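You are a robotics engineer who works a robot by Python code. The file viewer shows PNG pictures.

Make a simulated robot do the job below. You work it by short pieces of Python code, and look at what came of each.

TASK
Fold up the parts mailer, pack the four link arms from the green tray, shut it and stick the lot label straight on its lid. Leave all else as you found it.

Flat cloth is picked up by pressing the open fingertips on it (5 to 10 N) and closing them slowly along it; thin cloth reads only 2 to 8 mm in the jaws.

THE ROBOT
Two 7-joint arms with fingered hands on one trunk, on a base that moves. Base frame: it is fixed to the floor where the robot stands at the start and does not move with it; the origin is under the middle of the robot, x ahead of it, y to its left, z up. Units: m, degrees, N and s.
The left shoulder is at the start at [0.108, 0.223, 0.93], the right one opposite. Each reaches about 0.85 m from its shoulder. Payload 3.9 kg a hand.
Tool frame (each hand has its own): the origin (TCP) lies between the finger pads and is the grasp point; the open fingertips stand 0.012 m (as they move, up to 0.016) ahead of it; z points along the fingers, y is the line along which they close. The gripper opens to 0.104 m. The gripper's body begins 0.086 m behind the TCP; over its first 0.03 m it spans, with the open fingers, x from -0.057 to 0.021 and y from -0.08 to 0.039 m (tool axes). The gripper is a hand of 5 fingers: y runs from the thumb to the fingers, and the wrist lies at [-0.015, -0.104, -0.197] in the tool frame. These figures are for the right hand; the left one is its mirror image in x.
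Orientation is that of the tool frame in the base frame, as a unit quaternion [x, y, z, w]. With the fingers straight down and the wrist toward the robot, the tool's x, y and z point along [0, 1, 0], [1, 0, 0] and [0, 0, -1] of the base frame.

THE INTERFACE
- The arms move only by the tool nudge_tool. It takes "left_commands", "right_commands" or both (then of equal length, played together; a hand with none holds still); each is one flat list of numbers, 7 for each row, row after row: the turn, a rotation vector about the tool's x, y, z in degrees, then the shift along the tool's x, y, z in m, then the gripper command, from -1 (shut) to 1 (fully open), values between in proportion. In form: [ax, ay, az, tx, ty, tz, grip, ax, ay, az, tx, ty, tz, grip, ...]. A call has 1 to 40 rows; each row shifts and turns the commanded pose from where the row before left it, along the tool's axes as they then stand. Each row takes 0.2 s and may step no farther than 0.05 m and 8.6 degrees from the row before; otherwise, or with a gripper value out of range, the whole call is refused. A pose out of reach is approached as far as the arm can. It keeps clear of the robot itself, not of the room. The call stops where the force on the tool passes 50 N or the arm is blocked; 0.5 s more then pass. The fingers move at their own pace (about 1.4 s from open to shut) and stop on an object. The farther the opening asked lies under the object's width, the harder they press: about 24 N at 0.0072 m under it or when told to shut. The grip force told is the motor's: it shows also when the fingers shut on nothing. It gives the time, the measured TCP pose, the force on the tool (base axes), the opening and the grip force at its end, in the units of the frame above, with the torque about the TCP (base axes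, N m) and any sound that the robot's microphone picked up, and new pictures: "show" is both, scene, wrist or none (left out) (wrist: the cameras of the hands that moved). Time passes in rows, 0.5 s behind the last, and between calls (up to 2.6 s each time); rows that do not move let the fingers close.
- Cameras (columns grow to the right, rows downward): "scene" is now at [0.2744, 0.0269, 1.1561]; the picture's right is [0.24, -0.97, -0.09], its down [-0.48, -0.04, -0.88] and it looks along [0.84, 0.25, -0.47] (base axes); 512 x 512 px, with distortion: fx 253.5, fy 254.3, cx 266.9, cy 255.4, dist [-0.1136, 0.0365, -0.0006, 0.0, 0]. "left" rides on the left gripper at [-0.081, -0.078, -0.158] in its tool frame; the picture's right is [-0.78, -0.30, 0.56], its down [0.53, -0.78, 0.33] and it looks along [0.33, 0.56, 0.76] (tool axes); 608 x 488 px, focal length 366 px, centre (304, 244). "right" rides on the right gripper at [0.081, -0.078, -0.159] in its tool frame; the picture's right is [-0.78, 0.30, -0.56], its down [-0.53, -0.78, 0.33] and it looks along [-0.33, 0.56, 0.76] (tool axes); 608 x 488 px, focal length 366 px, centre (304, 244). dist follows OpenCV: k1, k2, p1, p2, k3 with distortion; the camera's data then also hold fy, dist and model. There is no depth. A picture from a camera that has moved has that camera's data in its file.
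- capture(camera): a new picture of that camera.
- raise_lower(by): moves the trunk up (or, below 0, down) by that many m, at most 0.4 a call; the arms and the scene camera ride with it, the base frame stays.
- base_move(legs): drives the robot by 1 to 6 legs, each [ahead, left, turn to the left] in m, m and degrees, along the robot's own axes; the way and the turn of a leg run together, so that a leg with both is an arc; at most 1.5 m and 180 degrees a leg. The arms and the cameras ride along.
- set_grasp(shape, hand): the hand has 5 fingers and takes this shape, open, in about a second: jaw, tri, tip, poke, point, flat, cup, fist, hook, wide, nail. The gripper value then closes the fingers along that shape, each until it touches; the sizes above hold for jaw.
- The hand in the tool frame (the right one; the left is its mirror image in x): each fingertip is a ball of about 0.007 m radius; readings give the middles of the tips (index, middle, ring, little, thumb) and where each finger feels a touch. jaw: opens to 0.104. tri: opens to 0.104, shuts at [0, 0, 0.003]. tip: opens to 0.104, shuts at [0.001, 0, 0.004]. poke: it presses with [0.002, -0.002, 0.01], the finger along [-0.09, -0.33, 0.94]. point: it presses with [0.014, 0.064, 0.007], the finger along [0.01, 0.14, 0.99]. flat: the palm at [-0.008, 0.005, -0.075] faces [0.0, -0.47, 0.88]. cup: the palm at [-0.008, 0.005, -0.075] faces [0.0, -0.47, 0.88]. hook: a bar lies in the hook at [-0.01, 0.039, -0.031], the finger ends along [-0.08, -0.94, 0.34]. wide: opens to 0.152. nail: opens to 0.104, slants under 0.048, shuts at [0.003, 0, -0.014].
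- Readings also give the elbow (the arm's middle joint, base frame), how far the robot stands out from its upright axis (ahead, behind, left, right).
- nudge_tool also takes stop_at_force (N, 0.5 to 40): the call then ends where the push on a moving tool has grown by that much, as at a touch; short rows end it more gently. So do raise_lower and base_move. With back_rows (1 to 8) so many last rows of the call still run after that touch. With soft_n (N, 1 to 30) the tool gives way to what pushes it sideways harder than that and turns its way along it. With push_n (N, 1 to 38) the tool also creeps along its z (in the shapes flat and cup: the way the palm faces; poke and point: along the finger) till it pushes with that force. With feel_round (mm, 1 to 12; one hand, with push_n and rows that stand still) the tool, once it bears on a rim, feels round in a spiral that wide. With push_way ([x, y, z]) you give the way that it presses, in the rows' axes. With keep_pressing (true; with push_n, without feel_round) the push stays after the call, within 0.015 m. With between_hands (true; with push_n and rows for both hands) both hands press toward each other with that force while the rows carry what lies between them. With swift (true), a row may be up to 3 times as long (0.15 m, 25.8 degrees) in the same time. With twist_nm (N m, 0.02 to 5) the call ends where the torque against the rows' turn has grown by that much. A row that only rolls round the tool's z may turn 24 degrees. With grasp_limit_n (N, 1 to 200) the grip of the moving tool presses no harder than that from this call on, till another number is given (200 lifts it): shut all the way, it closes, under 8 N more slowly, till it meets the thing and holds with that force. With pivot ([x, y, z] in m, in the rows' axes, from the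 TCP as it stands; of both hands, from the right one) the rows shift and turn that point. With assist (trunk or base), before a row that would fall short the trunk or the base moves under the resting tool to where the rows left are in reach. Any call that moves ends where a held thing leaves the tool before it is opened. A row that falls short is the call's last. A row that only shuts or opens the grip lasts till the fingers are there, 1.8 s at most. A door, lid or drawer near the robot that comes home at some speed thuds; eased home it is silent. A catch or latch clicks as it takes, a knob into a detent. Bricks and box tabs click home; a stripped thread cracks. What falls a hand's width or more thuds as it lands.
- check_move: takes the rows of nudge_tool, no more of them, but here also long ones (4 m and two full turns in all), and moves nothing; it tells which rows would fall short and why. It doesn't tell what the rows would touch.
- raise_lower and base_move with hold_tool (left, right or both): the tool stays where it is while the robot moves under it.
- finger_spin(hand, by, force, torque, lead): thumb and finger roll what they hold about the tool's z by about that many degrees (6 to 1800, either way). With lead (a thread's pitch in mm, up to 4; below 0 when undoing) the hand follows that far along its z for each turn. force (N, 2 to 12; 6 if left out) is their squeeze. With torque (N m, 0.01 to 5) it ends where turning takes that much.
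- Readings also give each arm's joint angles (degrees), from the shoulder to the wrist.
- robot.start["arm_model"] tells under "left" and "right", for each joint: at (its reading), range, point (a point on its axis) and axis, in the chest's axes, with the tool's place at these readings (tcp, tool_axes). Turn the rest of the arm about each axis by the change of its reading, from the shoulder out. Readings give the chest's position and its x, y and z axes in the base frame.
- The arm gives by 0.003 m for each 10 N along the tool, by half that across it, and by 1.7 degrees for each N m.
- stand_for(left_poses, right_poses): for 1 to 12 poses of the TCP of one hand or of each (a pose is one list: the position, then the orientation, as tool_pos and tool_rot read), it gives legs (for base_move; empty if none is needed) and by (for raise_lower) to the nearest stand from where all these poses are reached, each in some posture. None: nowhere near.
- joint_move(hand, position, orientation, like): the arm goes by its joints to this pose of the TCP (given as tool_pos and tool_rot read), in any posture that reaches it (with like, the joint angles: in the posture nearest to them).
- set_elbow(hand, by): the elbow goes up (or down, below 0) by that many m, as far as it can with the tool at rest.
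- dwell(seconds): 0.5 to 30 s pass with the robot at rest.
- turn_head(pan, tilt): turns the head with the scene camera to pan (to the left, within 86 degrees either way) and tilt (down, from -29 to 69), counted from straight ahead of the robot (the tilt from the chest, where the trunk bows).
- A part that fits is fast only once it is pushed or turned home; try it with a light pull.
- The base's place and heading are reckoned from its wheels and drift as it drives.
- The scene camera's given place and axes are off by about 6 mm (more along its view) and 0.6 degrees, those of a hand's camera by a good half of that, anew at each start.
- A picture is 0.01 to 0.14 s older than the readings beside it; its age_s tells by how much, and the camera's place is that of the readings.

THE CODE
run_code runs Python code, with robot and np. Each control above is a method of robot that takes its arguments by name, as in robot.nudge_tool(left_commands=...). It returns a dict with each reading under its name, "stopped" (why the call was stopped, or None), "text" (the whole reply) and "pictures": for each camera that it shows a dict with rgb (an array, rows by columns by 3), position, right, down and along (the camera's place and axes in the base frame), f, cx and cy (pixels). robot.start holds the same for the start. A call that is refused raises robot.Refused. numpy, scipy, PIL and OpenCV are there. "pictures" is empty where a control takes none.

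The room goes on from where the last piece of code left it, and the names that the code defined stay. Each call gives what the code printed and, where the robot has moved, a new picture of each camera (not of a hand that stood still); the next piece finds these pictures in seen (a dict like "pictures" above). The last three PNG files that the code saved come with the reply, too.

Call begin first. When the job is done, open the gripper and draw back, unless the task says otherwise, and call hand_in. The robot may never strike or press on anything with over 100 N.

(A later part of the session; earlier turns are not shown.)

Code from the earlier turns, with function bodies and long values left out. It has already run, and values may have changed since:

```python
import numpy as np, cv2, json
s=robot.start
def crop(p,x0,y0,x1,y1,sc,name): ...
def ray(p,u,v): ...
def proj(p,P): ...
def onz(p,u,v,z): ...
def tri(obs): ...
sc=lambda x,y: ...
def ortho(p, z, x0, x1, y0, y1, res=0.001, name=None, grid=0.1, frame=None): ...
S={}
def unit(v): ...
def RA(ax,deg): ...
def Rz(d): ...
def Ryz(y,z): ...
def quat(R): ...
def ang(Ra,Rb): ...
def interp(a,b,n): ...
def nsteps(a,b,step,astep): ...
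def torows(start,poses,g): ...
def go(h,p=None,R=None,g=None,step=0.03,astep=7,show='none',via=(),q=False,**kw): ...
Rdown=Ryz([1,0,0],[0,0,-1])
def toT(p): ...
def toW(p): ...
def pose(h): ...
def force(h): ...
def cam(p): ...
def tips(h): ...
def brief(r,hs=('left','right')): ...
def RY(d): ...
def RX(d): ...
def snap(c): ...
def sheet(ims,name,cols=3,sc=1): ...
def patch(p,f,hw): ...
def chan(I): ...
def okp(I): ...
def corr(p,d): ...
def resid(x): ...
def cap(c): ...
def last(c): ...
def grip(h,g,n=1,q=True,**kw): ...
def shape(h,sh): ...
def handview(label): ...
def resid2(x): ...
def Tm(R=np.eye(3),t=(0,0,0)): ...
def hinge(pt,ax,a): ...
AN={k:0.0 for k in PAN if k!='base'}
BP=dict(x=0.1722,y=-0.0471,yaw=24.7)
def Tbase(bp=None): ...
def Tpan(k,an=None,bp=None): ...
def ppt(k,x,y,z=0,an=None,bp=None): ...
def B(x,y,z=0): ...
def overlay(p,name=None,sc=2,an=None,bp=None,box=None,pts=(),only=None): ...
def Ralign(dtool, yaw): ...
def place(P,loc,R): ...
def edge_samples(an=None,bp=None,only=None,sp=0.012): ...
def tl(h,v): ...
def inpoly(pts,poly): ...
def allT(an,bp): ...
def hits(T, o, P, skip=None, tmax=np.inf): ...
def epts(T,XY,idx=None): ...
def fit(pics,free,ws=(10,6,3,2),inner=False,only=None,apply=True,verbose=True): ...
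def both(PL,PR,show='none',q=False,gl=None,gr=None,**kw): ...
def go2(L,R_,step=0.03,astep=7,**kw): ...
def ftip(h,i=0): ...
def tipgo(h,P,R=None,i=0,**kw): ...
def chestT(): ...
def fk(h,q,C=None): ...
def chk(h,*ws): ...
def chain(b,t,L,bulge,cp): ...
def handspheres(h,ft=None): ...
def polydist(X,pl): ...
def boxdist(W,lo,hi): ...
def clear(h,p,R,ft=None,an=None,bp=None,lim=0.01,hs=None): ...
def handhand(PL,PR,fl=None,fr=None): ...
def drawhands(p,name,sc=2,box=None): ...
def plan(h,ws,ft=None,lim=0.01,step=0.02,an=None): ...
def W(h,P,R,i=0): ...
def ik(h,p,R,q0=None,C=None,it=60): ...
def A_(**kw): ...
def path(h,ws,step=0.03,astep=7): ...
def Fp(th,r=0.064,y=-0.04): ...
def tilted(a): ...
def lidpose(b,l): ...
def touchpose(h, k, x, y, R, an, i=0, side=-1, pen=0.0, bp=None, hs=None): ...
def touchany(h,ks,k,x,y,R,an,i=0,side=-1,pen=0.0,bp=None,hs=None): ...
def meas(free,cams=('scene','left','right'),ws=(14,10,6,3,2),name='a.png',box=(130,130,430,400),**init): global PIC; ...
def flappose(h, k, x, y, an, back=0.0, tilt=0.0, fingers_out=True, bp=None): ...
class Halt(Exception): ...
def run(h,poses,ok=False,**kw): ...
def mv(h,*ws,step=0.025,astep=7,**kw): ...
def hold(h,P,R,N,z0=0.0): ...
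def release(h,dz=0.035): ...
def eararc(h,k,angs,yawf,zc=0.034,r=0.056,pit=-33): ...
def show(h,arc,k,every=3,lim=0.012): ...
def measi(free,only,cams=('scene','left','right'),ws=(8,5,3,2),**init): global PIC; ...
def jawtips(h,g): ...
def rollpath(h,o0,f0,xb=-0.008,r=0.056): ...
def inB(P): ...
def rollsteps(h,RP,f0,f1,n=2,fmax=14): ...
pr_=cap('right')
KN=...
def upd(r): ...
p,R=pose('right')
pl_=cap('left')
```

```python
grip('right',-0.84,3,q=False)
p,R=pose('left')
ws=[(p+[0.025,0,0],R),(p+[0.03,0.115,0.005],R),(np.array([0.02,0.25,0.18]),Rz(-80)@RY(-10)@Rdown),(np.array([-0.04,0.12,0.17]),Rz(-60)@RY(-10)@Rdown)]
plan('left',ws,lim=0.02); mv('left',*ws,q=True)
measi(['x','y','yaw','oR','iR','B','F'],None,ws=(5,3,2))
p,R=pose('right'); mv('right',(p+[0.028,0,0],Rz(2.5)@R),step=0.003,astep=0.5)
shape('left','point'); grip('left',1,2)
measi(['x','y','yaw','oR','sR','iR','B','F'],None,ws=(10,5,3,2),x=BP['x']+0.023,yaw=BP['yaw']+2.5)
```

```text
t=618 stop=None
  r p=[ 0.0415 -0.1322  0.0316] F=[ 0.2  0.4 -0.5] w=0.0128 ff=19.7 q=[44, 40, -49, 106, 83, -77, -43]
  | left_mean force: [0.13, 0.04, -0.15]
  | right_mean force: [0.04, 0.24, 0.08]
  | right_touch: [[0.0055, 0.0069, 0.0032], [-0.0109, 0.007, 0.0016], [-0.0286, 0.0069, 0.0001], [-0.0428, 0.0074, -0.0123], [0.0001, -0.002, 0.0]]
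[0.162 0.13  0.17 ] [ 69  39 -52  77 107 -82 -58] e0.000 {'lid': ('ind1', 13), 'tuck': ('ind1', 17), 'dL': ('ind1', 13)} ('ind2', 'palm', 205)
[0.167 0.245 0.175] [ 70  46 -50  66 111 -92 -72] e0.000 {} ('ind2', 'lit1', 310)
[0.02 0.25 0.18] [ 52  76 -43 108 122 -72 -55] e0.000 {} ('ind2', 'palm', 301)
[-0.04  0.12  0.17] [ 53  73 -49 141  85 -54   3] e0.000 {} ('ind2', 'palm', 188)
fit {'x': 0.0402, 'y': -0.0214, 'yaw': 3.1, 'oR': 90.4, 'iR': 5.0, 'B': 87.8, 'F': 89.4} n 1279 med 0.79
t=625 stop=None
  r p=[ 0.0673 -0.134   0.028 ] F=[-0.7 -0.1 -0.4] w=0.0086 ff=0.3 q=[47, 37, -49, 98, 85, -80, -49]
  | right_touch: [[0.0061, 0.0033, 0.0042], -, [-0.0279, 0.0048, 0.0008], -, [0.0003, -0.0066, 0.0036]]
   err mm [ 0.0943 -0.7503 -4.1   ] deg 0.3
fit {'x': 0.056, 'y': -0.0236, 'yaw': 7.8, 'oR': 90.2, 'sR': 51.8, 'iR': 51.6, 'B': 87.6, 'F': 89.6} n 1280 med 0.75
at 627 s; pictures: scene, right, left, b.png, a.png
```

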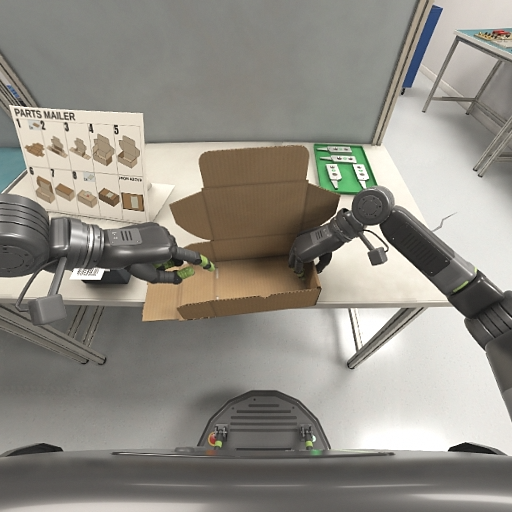

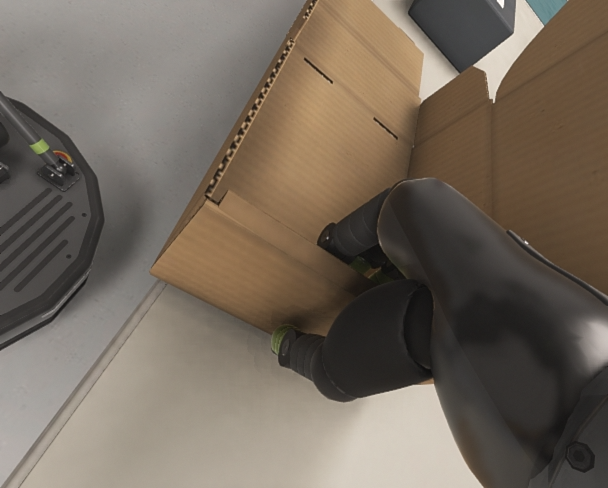

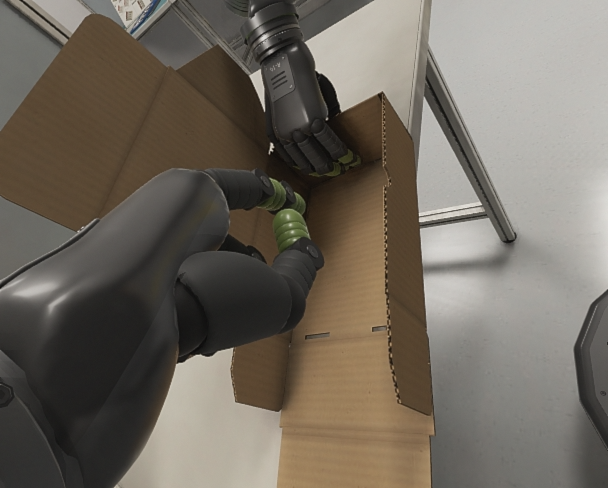

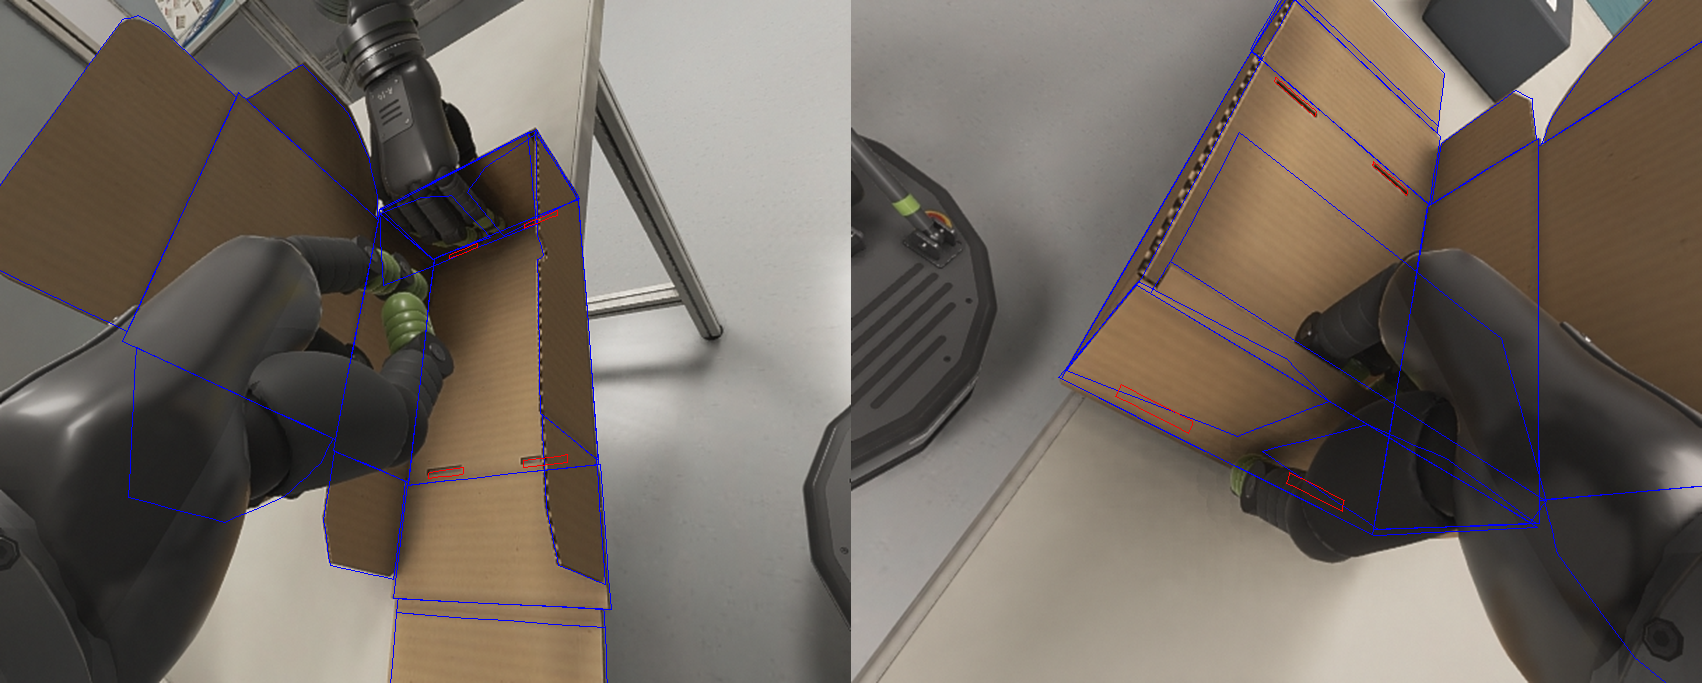

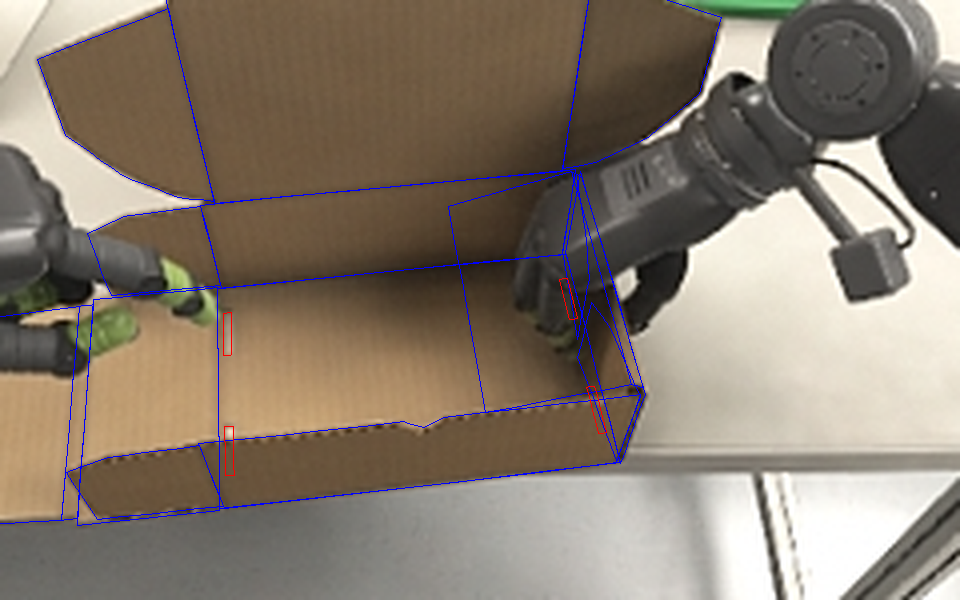

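```python
import inspect
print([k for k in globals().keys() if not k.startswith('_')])
print(AN, BP)
for h in ['left','right']:
    print(h, pose(h), tips(h))
```

```text
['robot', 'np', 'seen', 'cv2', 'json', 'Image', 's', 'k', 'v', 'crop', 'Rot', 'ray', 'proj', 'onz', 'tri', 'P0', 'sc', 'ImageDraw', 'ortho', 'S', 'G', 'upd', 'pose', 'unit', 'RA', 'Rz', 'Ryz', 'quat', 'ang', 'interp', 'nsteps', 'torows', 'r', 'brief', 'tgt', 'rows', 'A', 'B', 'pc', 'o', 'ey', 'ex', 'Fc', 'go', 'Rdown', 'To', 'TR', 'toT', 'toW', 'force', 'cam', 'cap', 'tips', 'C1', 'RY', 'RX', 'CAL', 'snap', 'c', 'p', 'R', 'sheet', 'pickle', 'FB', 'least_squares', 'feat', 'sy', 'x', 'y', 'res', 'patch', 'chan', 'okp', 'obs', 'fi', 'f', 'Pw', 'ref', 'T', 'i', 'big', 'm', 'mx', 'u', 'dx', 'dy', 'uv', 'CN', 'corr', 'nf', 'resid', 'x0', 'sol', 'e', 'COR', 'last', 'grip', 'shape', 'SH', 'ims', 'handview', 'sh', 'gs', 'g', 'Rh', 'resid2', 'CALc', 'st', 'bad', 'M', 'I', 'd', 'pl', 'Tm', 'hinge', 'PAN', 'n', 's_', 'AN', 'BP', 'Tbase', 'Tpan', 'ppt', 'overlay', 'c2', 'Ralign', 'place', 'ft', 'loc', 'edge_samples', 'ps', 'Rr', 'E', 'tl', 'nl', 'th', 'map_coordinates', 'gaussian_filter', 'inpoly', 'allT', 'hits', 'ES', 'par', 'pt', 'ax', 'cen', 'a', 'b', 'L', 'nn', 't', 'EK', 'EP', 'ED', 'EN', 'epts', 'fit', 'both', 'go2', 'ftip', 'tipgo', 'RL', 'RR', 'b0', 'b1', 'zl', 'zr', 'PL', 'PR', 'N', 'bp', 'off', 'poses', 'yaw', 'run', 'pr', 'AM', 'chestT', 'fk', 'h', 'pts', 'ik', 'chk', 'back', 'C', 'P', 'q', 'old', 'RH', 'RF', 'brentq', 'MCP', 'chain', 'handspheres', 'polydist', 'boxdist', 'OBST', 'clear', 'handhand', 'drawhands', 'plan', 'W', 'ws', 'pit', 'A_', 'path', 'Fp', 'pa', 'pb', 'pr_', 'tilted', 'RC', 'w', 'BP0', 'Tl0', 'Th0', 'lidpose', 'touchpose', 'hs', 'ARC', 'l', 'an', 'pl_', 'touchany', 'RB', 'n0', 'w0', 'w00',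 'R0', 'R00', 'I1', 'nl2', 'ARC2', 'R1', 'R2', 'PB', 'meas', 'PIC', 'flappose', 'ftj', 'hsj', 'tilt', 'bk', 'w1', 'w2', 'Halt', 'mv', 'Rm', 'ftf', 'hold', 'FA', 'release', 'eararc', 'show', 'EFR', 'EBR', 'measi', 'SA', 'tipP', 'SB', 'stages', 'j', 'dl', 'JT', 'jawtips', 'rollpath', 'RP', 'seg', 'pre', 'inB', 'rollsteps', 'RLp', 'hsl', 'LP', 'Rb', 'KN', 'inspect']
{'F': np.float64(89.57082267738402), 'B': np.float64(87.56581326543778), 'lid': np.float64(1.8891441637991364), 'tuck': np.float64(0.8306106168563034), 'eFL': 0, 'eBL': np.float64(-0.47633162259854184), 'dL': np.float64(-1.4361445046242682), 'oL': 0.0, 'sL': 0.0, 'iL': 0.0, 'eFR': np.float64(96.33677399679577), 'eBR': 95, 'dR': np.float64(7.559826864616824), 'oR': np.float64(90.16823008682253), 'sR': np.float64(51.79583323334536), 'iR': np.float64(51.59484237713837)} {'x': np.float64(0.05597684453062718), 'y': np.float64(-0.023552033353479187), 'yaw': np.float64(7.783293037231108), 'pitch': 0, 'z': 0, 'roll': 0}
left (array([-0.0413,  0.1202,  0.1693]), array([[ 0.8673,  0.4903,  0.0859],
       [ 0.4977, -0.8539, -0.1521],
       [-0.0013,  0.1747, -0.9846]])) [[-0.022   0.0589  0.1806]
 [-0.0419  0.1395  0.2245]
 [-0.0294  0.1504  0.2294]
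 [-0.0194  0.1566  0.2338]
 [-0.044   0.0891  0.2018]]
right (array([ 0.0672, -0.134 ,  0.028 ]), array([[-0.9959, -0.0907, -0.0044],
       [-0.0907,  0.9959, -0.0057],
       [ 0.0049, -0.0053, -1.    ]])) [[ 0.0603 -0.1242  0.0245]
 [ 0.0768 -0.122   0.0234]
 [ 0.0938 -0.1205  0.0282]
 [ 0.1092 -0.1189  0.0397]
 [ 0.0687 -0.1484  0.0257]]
at 627 s; pictures: none, as the robot has not moved
```

```python
AN['sR']=75;AN['iR']=105
PIC={c:cap(c) for c in ['scene','left','right']}
sheet([PIC['left'],PIC['right']],'b.png',2,1.4)
crop(PIC['scene'],130,130,430,400,3,'a.png')
```

```text
at 627 s; pictures: b.png, a.png
```

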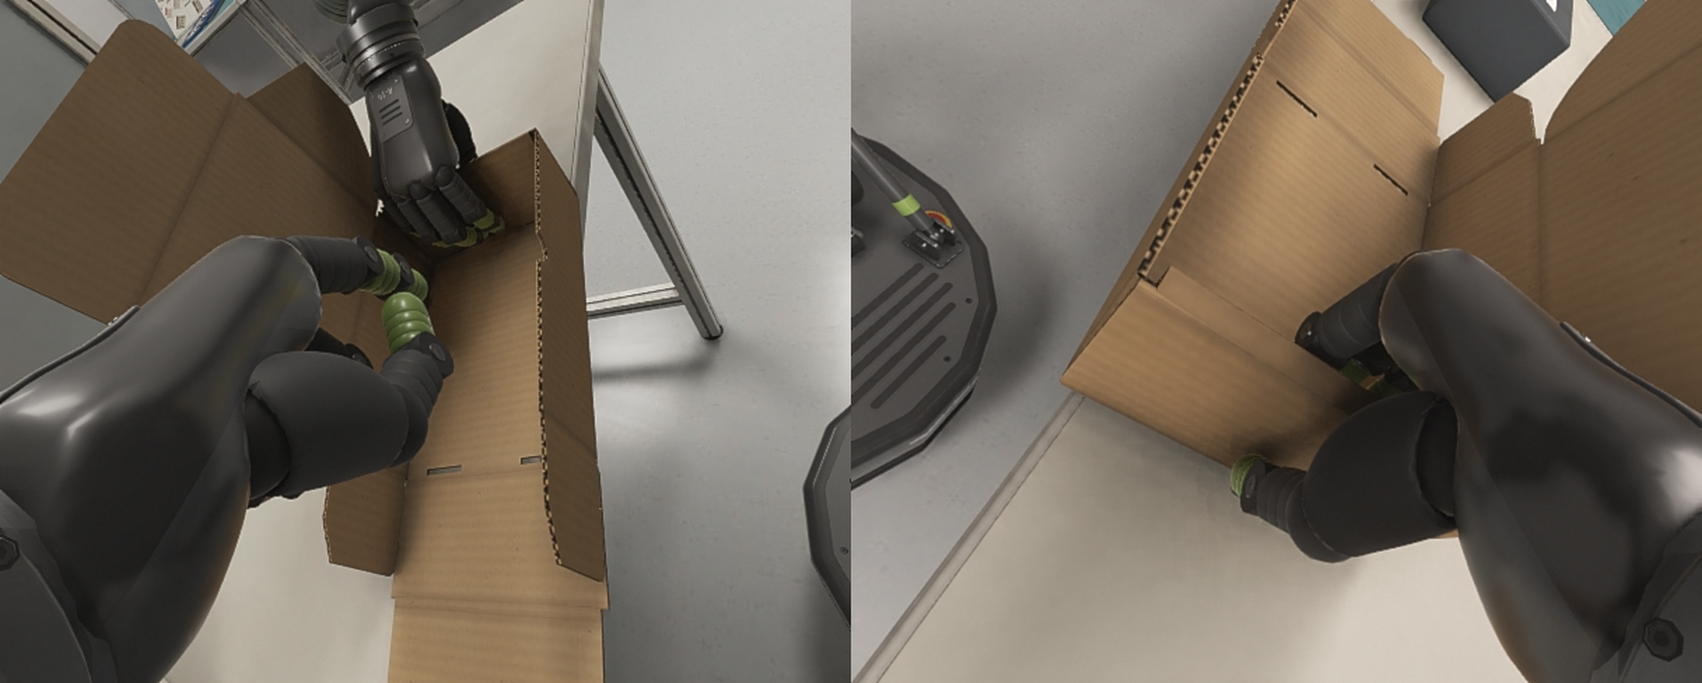

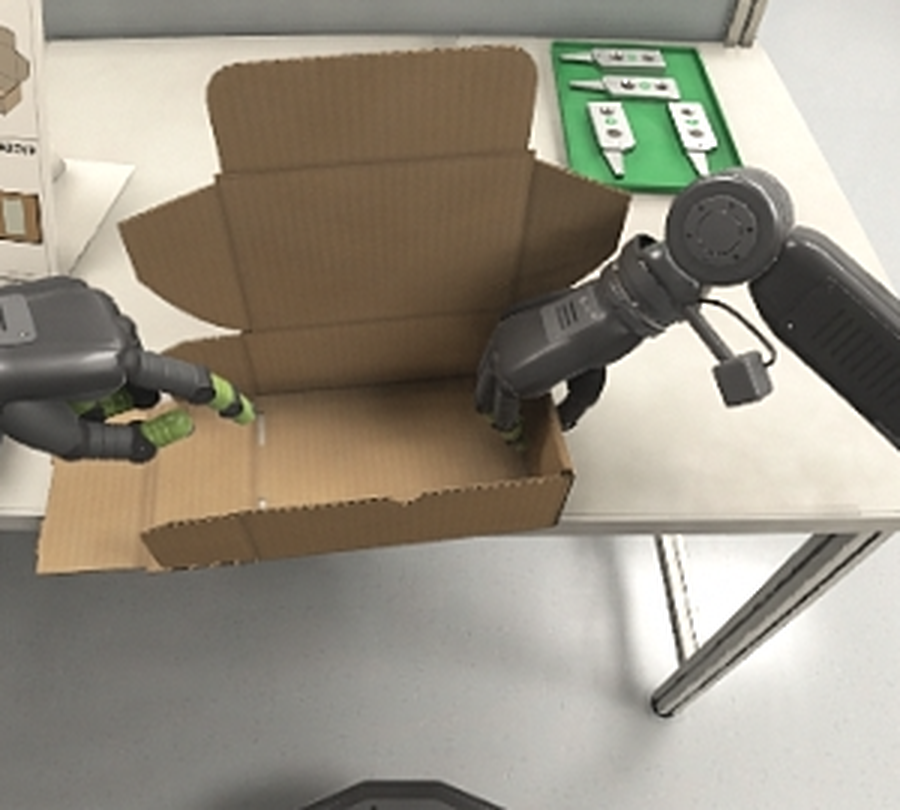

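```python
crop(PIC['right'],130,120,400,360,4,'a.png')
crop(PIC['left'],250,70,430,220,6,'b.png')
overlay(PIC['right'],'c.png',4,box=(130,120,400,360),only=['oR','sR','iR','F','base'])
print(inB(tips('right')).round(4))
print(S['text'])
```

```text
[[-0.0094 -0.1003  0.0215]
 [ 0.0073 -0.1003  0.0204]
 [ 0.0243 -0.1012  0.0252]
 [ 0.0398 -0.1017  0.0367]
 [-0.0043 -0.1254  0.0227]]
clock: 626.8
left_tool_pos: [0.5155, 0.1085, 1.0293]
left_tool_rot: [0.929, 0.359, 0.031, 0.082]
left_contact_force: [-1.1, -0.4, -0.6]
left_mean force: [0.11, 0.16, 0.03]
left_torque: [0.01, 0.02, 0.0]
left_gripper_width: 0.0001
left_finger_force: 0.0
left_shape: point
left_fingertips: [[-0.0138, 0.0637, -0.0002], [0.009, -0.0072, -0.0574], [0.0253, -0.0095, -0.0628], [0.037, -0.0091, -0.0672], [-0.0179, 0.0309, -0.0275]]
left_joint angles: [54.4, 73.7, -49.2, 141.3, 85.1, -53.8, 3.7]
left_elbow: [0.2322, 0.4353, 1.1505]
right_tool_pos: [0.676, -0.1164, 0.888]
right_tool_rot: [-0.153, 0.988, -0.003, -0.002]
right_contact_force: [0.0, -0.8, 0.6]
right_mean force: [-0.23, -0.18, -0.24]
right_torque: [0.0, 0.0, 0.01]
right_gripper_width: 0.0086
right_finger_force: 0.7
right_shape: jaw
right_fingertips: [[0.006, 0.0104, 0.0035], [-0.0107, 0.0111, 0.0045], [-0.0277, 0.011, -0.0004], [-0.0431, 0.0111, -0.012], [-0.0002, -0.0145, 0.0024]]
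right_touch: [[0.0054, 0.003, 0.003], -, [-0.029, 0.0045, 0.0017], -, [-0.0006, -0.0064, 0.0033]]
right_joint angles: [47.1, 36.7, -49.0, 98.5, 84.8, -79.4, -48.6]
right_elbow: [0.5533, -0.4554, 1.026]
left joints allow a turn about the tool's z of: [210.0, 0.0]
trunk travel left (down, up): [-0.322, 0.069]
robot x, y, heading: [0.2438, -0.1086, 13.1]
stands out: [0.496, 0.356, 0.605, 0.486]
chest position: [0.2224, -0.1121, 1.2042]
chest axes: [[0.974, 0.2257, -0.021], [-0.2258, 0.9742, -0.0006], [0.0203, 0.0053, 0.9998]]
head pan, tilt: [0.0, 52.1]
at 627 s; pictures: a.png, b.png, c.png
```

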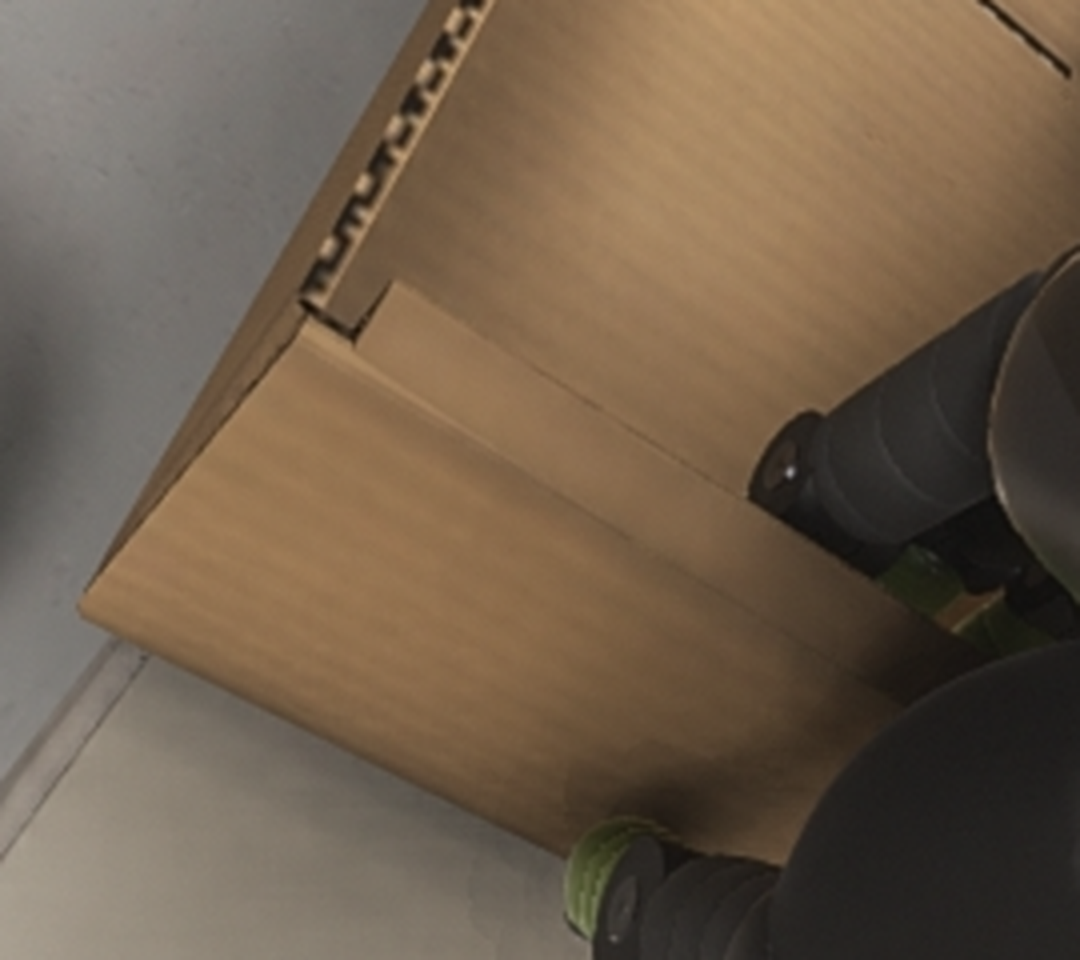

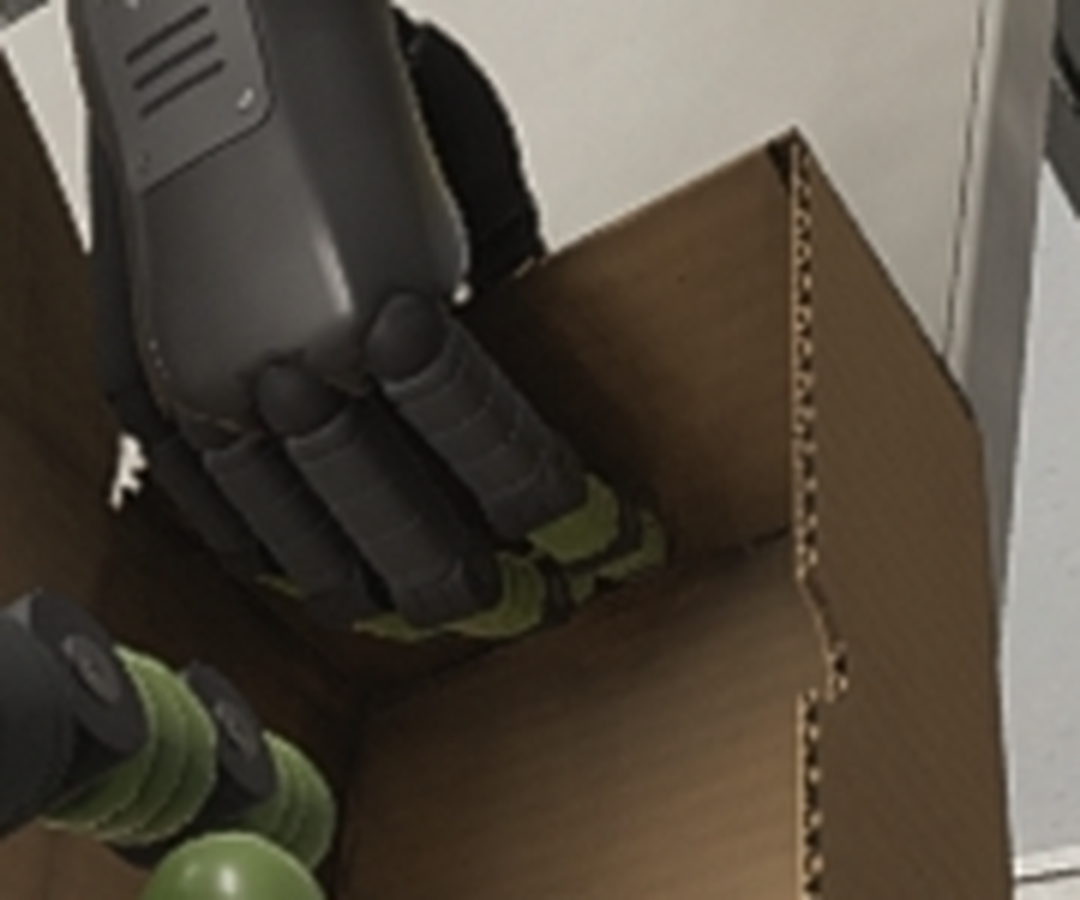

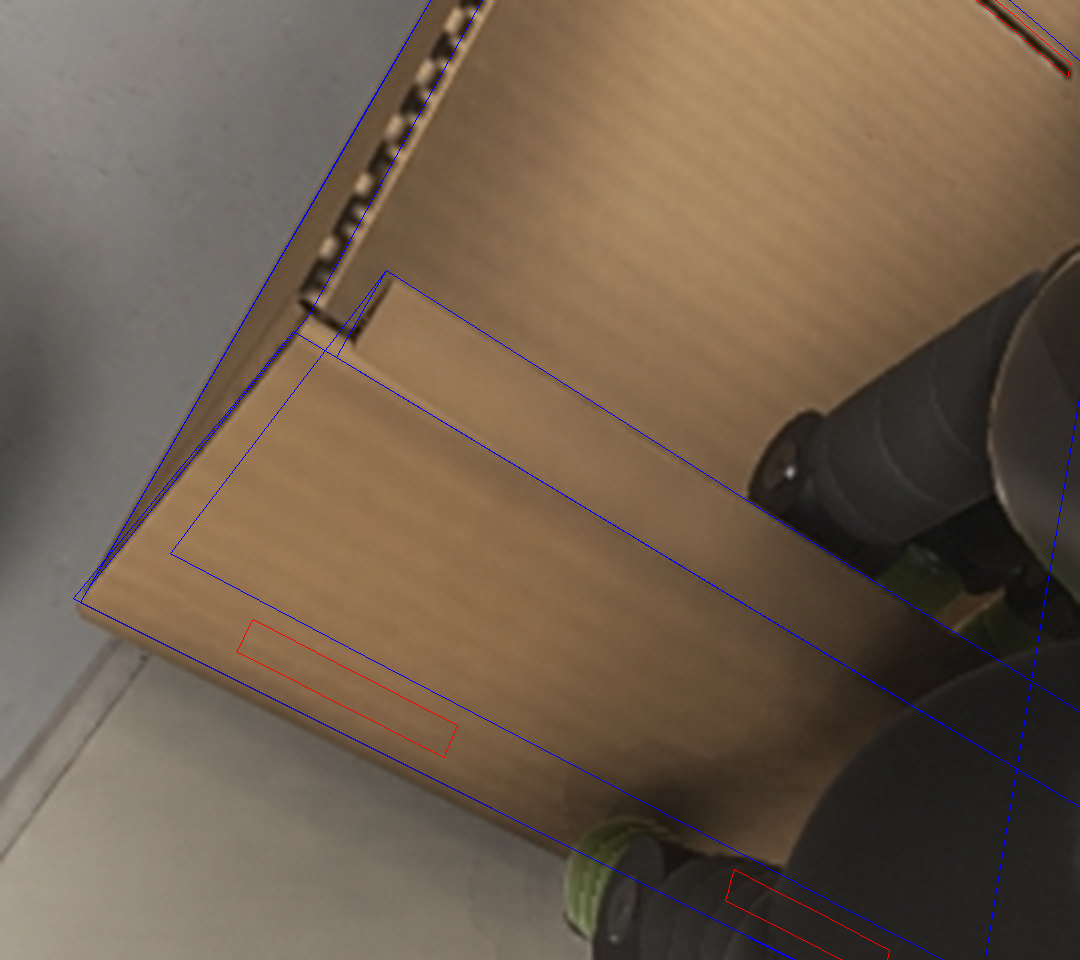

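```python
for yaw,pit in [(-45,-12),(-55,-12),(-60,-10),(-50,-20),(-35,-20)]:
    R=Rz(yaw)@RY(pit)@Rdown
    print(yaw,pit)
    ws=[W('left',B(-0.055,-0.05,0.14),R),W('left',B(-0.055,-0.112,0.115),R),W('left',B(-0.055,-0.112,0.088),R)]
    plan('left',ws,lim=0.015)
```

```text
-45 -12
[-0.026 -0.027  0.13 ] [ 56  35 -66 141  37 -79  46] e0.003 {} ('ind3', 'palm', 49)
[-0.018 -0.088  0.105] [ 55  23 -72 132  28 -80  48] e0.000 {} ('ind3', 'th1', 18)
[-0.018 -0.088  0.078] [ 52  25 -74 131  24 -77  47] e0.000 {'oR': ('ind3', 0), 'sR': ('ind3', -3), 'iR': ('ind3', 0), 'eFR': ('ind3', 2)} ('ind2', 'th1', 19)
-55 -12
[-0.016 -0.022  0.13 ] [ 55  39 -62 137  48 -69  31] e0.000 {} ('ind3', 'palm', 49)
[-0.008 -0.083  0.105] [ 54  27 -68 129  39 -71  34] e0.000 {} ('ind3', 'th1', 18)
[-0.008 -0.083  0.078] [ 51  28 -70 128  35 -67  33] e0.000 {'oR': ('ind3', 0), 'sR': ('ind3', -3), 'iR': ('ind3', 0), 'F': ('th2', 11), 'eFR': ('ind3', 2)} ('ind2', 'th1', 19)
-60 -10
[-0.011 -0.019  0.132] [ 58  40 -62 133  56 -67  24] e0.000 {} ('ind3', 'palm', 49)
[-0.003 -0.081  0.107] [ 57  28 -67 126  47 -69  27] e0.000 {} ('ind3', 'th1', 18)
[-0.003 -0.081  0.08 ] [ 54  28 -69 125  43 -66  26] e0.000 {'oR': ('ind3', 0), 'sR': ('ind3', -3), 'iR': ('ind3', 0), 'F': ('th2', 11), 'eFR': ('ind3', 2)} ('ind2', 'th1', 18)
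-50 -20
[-0.02  -0.026  0.121] [ 46  41 -61 141  32 -65  37] e0.001 {} ('ind3', 'palm', 49)
[-0.011 -0.087  0.096] [ 45  28 -67 133  23 -68  38] e0.000 {} ('ind3', 'th1', 18)
[-0.011 -0.087  0.069] [ 41  29 -69 131  19 -64  37] e0.000 {'oR': ('ind3', 0), 'sR': ('ind3', -3), 'iR': ('ind3', 0), 'F': ('th2', 8), 'eFR': ('ind3', 2)} ('ind2', 'th1', 21)
-35 -20
[-0.033 -0.035  0.121] [ 62  34 -83 144  15 -81  68] e0.017 {} ('ind3', 'palm', 49)
[-0.024 -0.096  0.096] [ 59  22 -86 135   9 -84  69] e0.000 {} ('ind3', 'th1', 18)
[-0.024 -0.096  0.069] [ 57  23 -89 133   4 -81  70] e0.000 {'oR': ('ind3', 0), 'sR': ('ind3', -3), 'iR': ('ind3', 0), 'F': ('ring1', 10), 'eFR': ('ind3', 2)} ('ind2', 'th1', 22)
at 627 s; pictures: none, as the robot has not moved
```

```python
RL=Rz(-50)@RY(-12)@Rdown
ws=[W('left',B(-0.055,-0.05,0.14),RL),W('left',B(-0.052,-0.1115,0.108),RL)]
chk('left',*ws)
mv('left',*ws)
print(inB(tips('left')).round(4))
p=cap('right'); overlay(p,'a.png',3,box=(100,60,430,360),only=['oR','sR','F'],pts=[tips('left')[0],B(-0.052,-0.1115,0.084)])
p=cap('left'); overlay(p,'b.png',2,only=['oR','sR','F'],pts=[tips('left')[0],B(-0.052,-0.1115,0.084)])
```

```text
every row is in reach
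t=630 stop=None
  l p=[-0.0064 -0.0826  0.0971] F=[-0.4  1.  -0.1] w=0.0001 ff=0.0 q=[51, 26, -68, 130, 31, -74, 38]
  | right_touch: [[0.0061, 0.0032, 0.0039], -, [-0.0277, 0.0051, 0.0016], -, [-0.0001, -0.0066, 0.0023]]
   err mm [ 3.5201  1.9411 -0.4604] deg 0.3
[[-0.0484 -0.1101  0.1076]
 [-0.0724 -0.0292  0.1487]
 [-0.0604 -0.0176  0.1536]
 [-0.0508 -0.011   0.158 ]
 [-0.072  -0.0803  0.1274]]
at 630 s; pictures: scene, left, a.png, b.png
```

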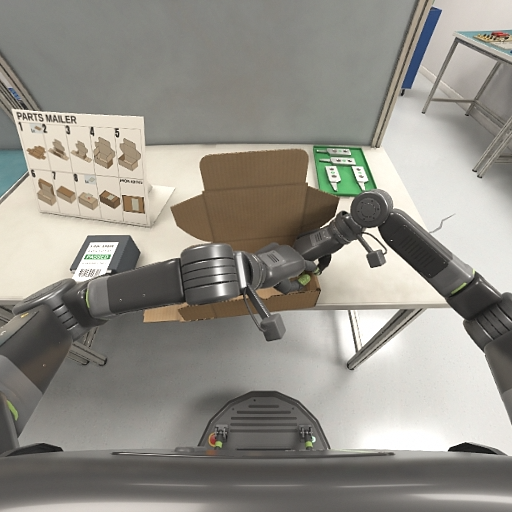

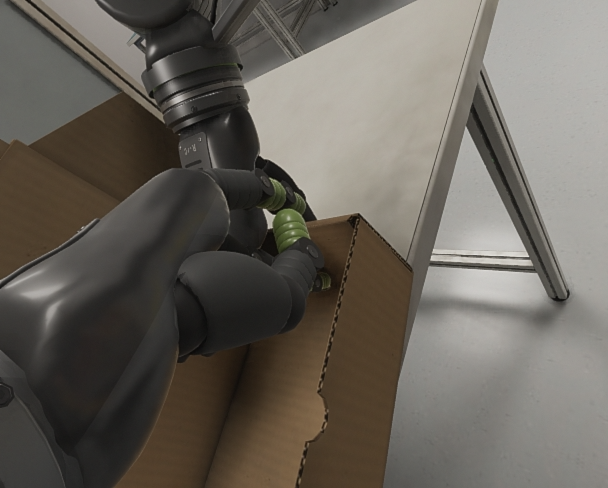

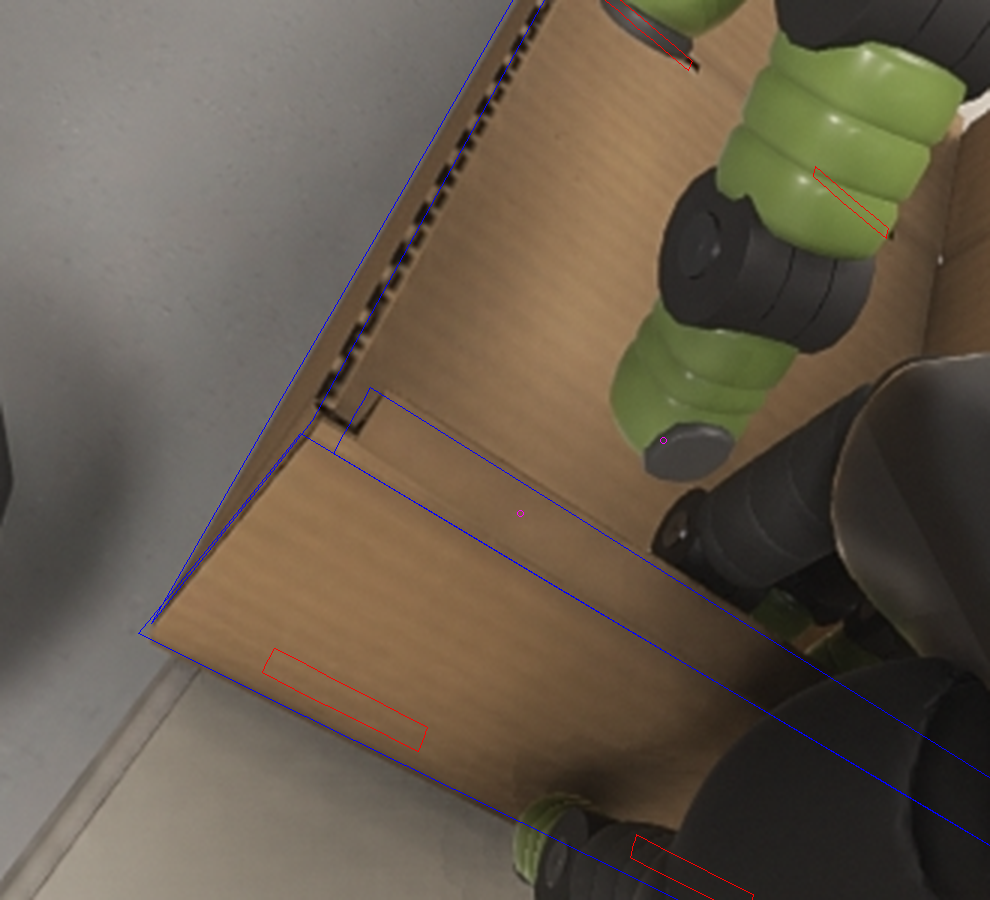

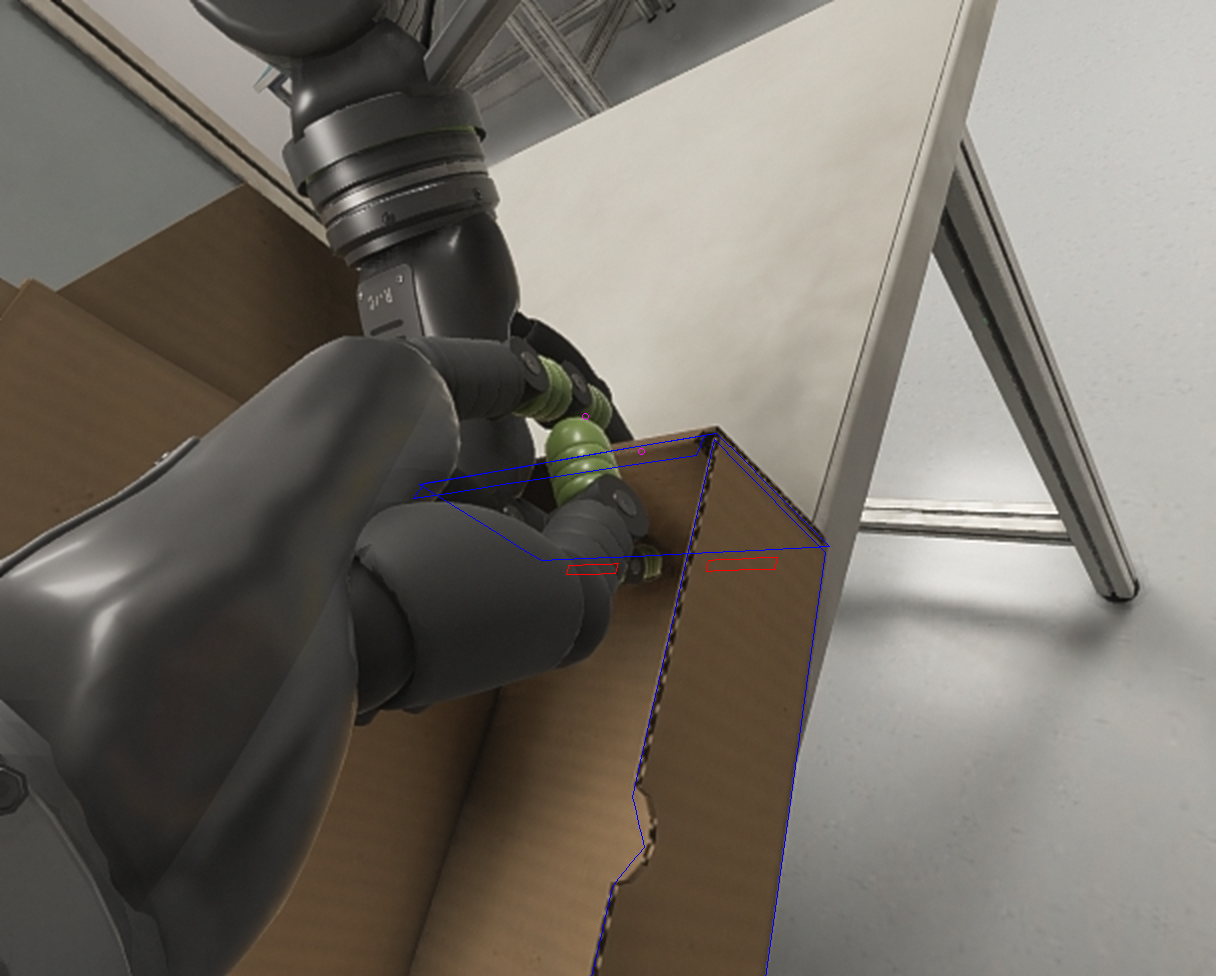

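```python
p,R=pose('left')
r=go('left',p+[0,0,-0.028],R,step=0.002,stop_at_force=3)
print(inB(tips('left'))[0].round(4))
p,R=pose('left')
r=go('left',p+[0,0,-0.012],R,step=0.001,stop_at_force=12)
print(inB(tips('left'))[0].round(4), force('right'))
p=cap('right'); overlay(p,'a.png',3,box=(100,60,430,360),only=['oR','sR','F'])
```

```text
>> stopped in row 12 (left hand) the force on the tool changed by as much as was asked; the commanded pose now lies on the row's line, as far along as the tool got
t=633 stop=stopped in row 12 (left hand): the force on the tool changed by as much as was asked; the commanded pose now lies on the row's line, as far along as the tool got
  l p=[-0.0073 -0.0845  0.0792] F=[0.8 0.8 1.9] w=0.0959 ff=0.1 q=[49, 26, -70, 128, 28, -71, 39]
  | left_touch: [[-0.0152, 0.0624, 0.0053], -, -, -, -]
  | right_touch: [[0.006, 0.0035, 0.0038], -, [-0.0274, 0.0051, 0.0014], -, [0.0007, -0.0069, 0.0027]]
  | stopped in row 12 (left hand): the force on the tool changed by as much as was asked; the commanded pose now lies on the row's line, as far along as the tool got
   err mm [-0.9393 -1.9436 10.1   ] deg 0.4
[-0.0497 -0.1104  0.0911]
t=636 stop=None
  l p=[-0.0077 -0.0853  0.0737] F=[-0.1  0.7 12.2] w=0.0000 ff=0.1 q=[48, 27, -71, 128, 26, -69, 38]
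  | left_touch: [[-0.0147, 0.0701, 0.0032], -, -, -, -]
  | right_touch: [[0.0058, 0.003, 0.0051], -, [-0.028, 0.0042, 0.0009], -, [0.0005, -0.0089, 0.0026]]
   err mm [-0.3886 -0.8361  6.5   ] deg 1.3
[-0.0492 -0.1139  0.0869] [ 1.1097 -1.4726  0.4   ]
at 636 s; pictures: scene, left, a.png
```

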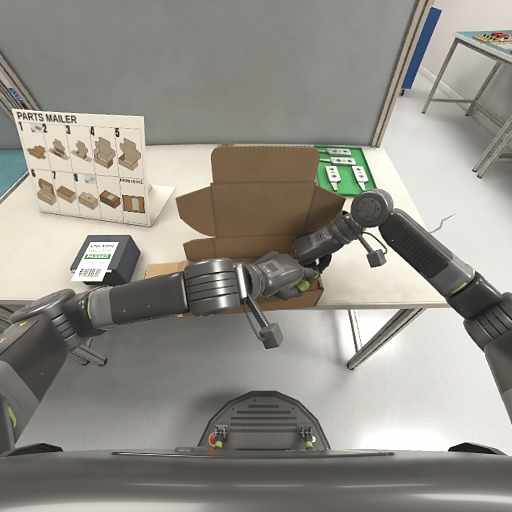

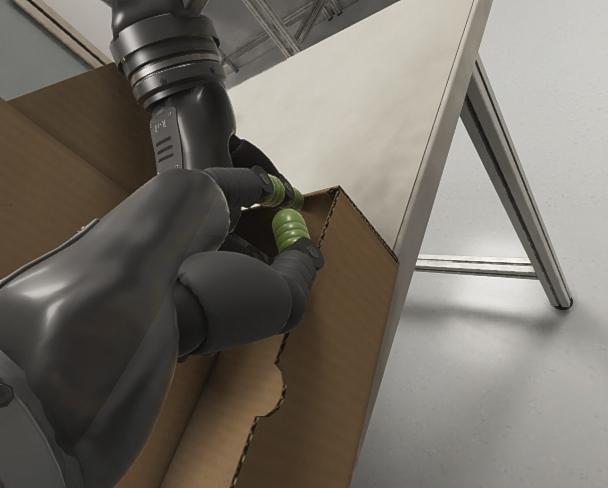

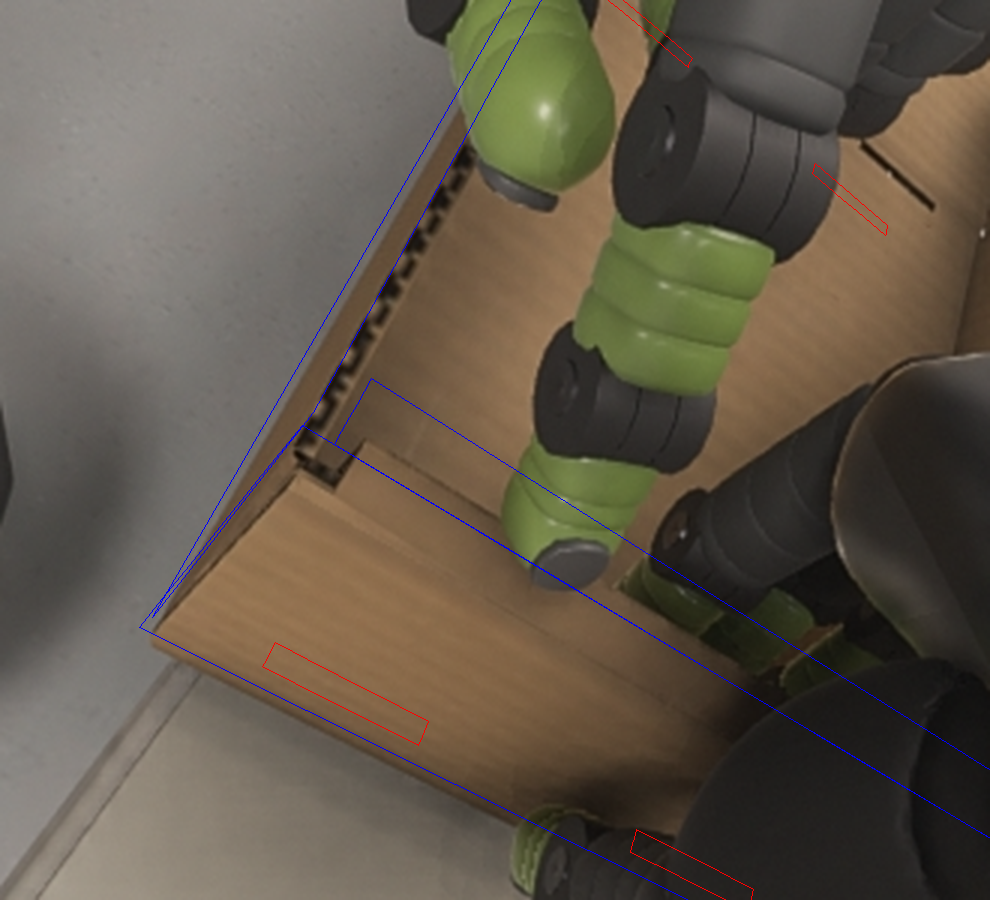

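```python
r=grip('right',-1,5,q=False)
print(inB(tips('left'))[0].round(4), force('left'), inB(tips('right')).round(4))
p=cap('right'); overlay(p,'a.png',3,box=(100,60,430,360),only=['oR','sR','F'])
```

```text
t=637 stop=None
  r p=[ 0.0671 -0.1357  0.0264] F=[ 1.7 -3.8 -0.1] w=0.0044 ff=24.4 q=[46, 37, -49, 98, 85, -79, -50]
  | left_mean force: [-0.99, 2.35, 13.84]
  | left_touch: [[-0.0129, 0.0672, 0.0047], -, -, -, -]
  | right_mean force: [2.01, -2.39, 0.01]
  | right_touch: [[0.005, 0.0034, 0.0036], [-0.0111, 0.0042, 0.0042], [-0.0279, 0.0048, -0.0009], [-0.0426, 0.0051, -0.012], [-0.0005, -0.0059, 0.0017]]
[-0.0498 -0.1115  0.0862] [-0.7328  2.7208 14.1   ] [[-0.0097 -0.105   0.0187]
 [ 0.0066 -0.1035  0.0199]
 [ 0.0228 -0.1041  0.0231]
 [ 0.0394 -0.1043  0.0356]
 [-0.0044 -0.1235  0.0203]]
at 637 s; pictures: scene, right, a.png
```

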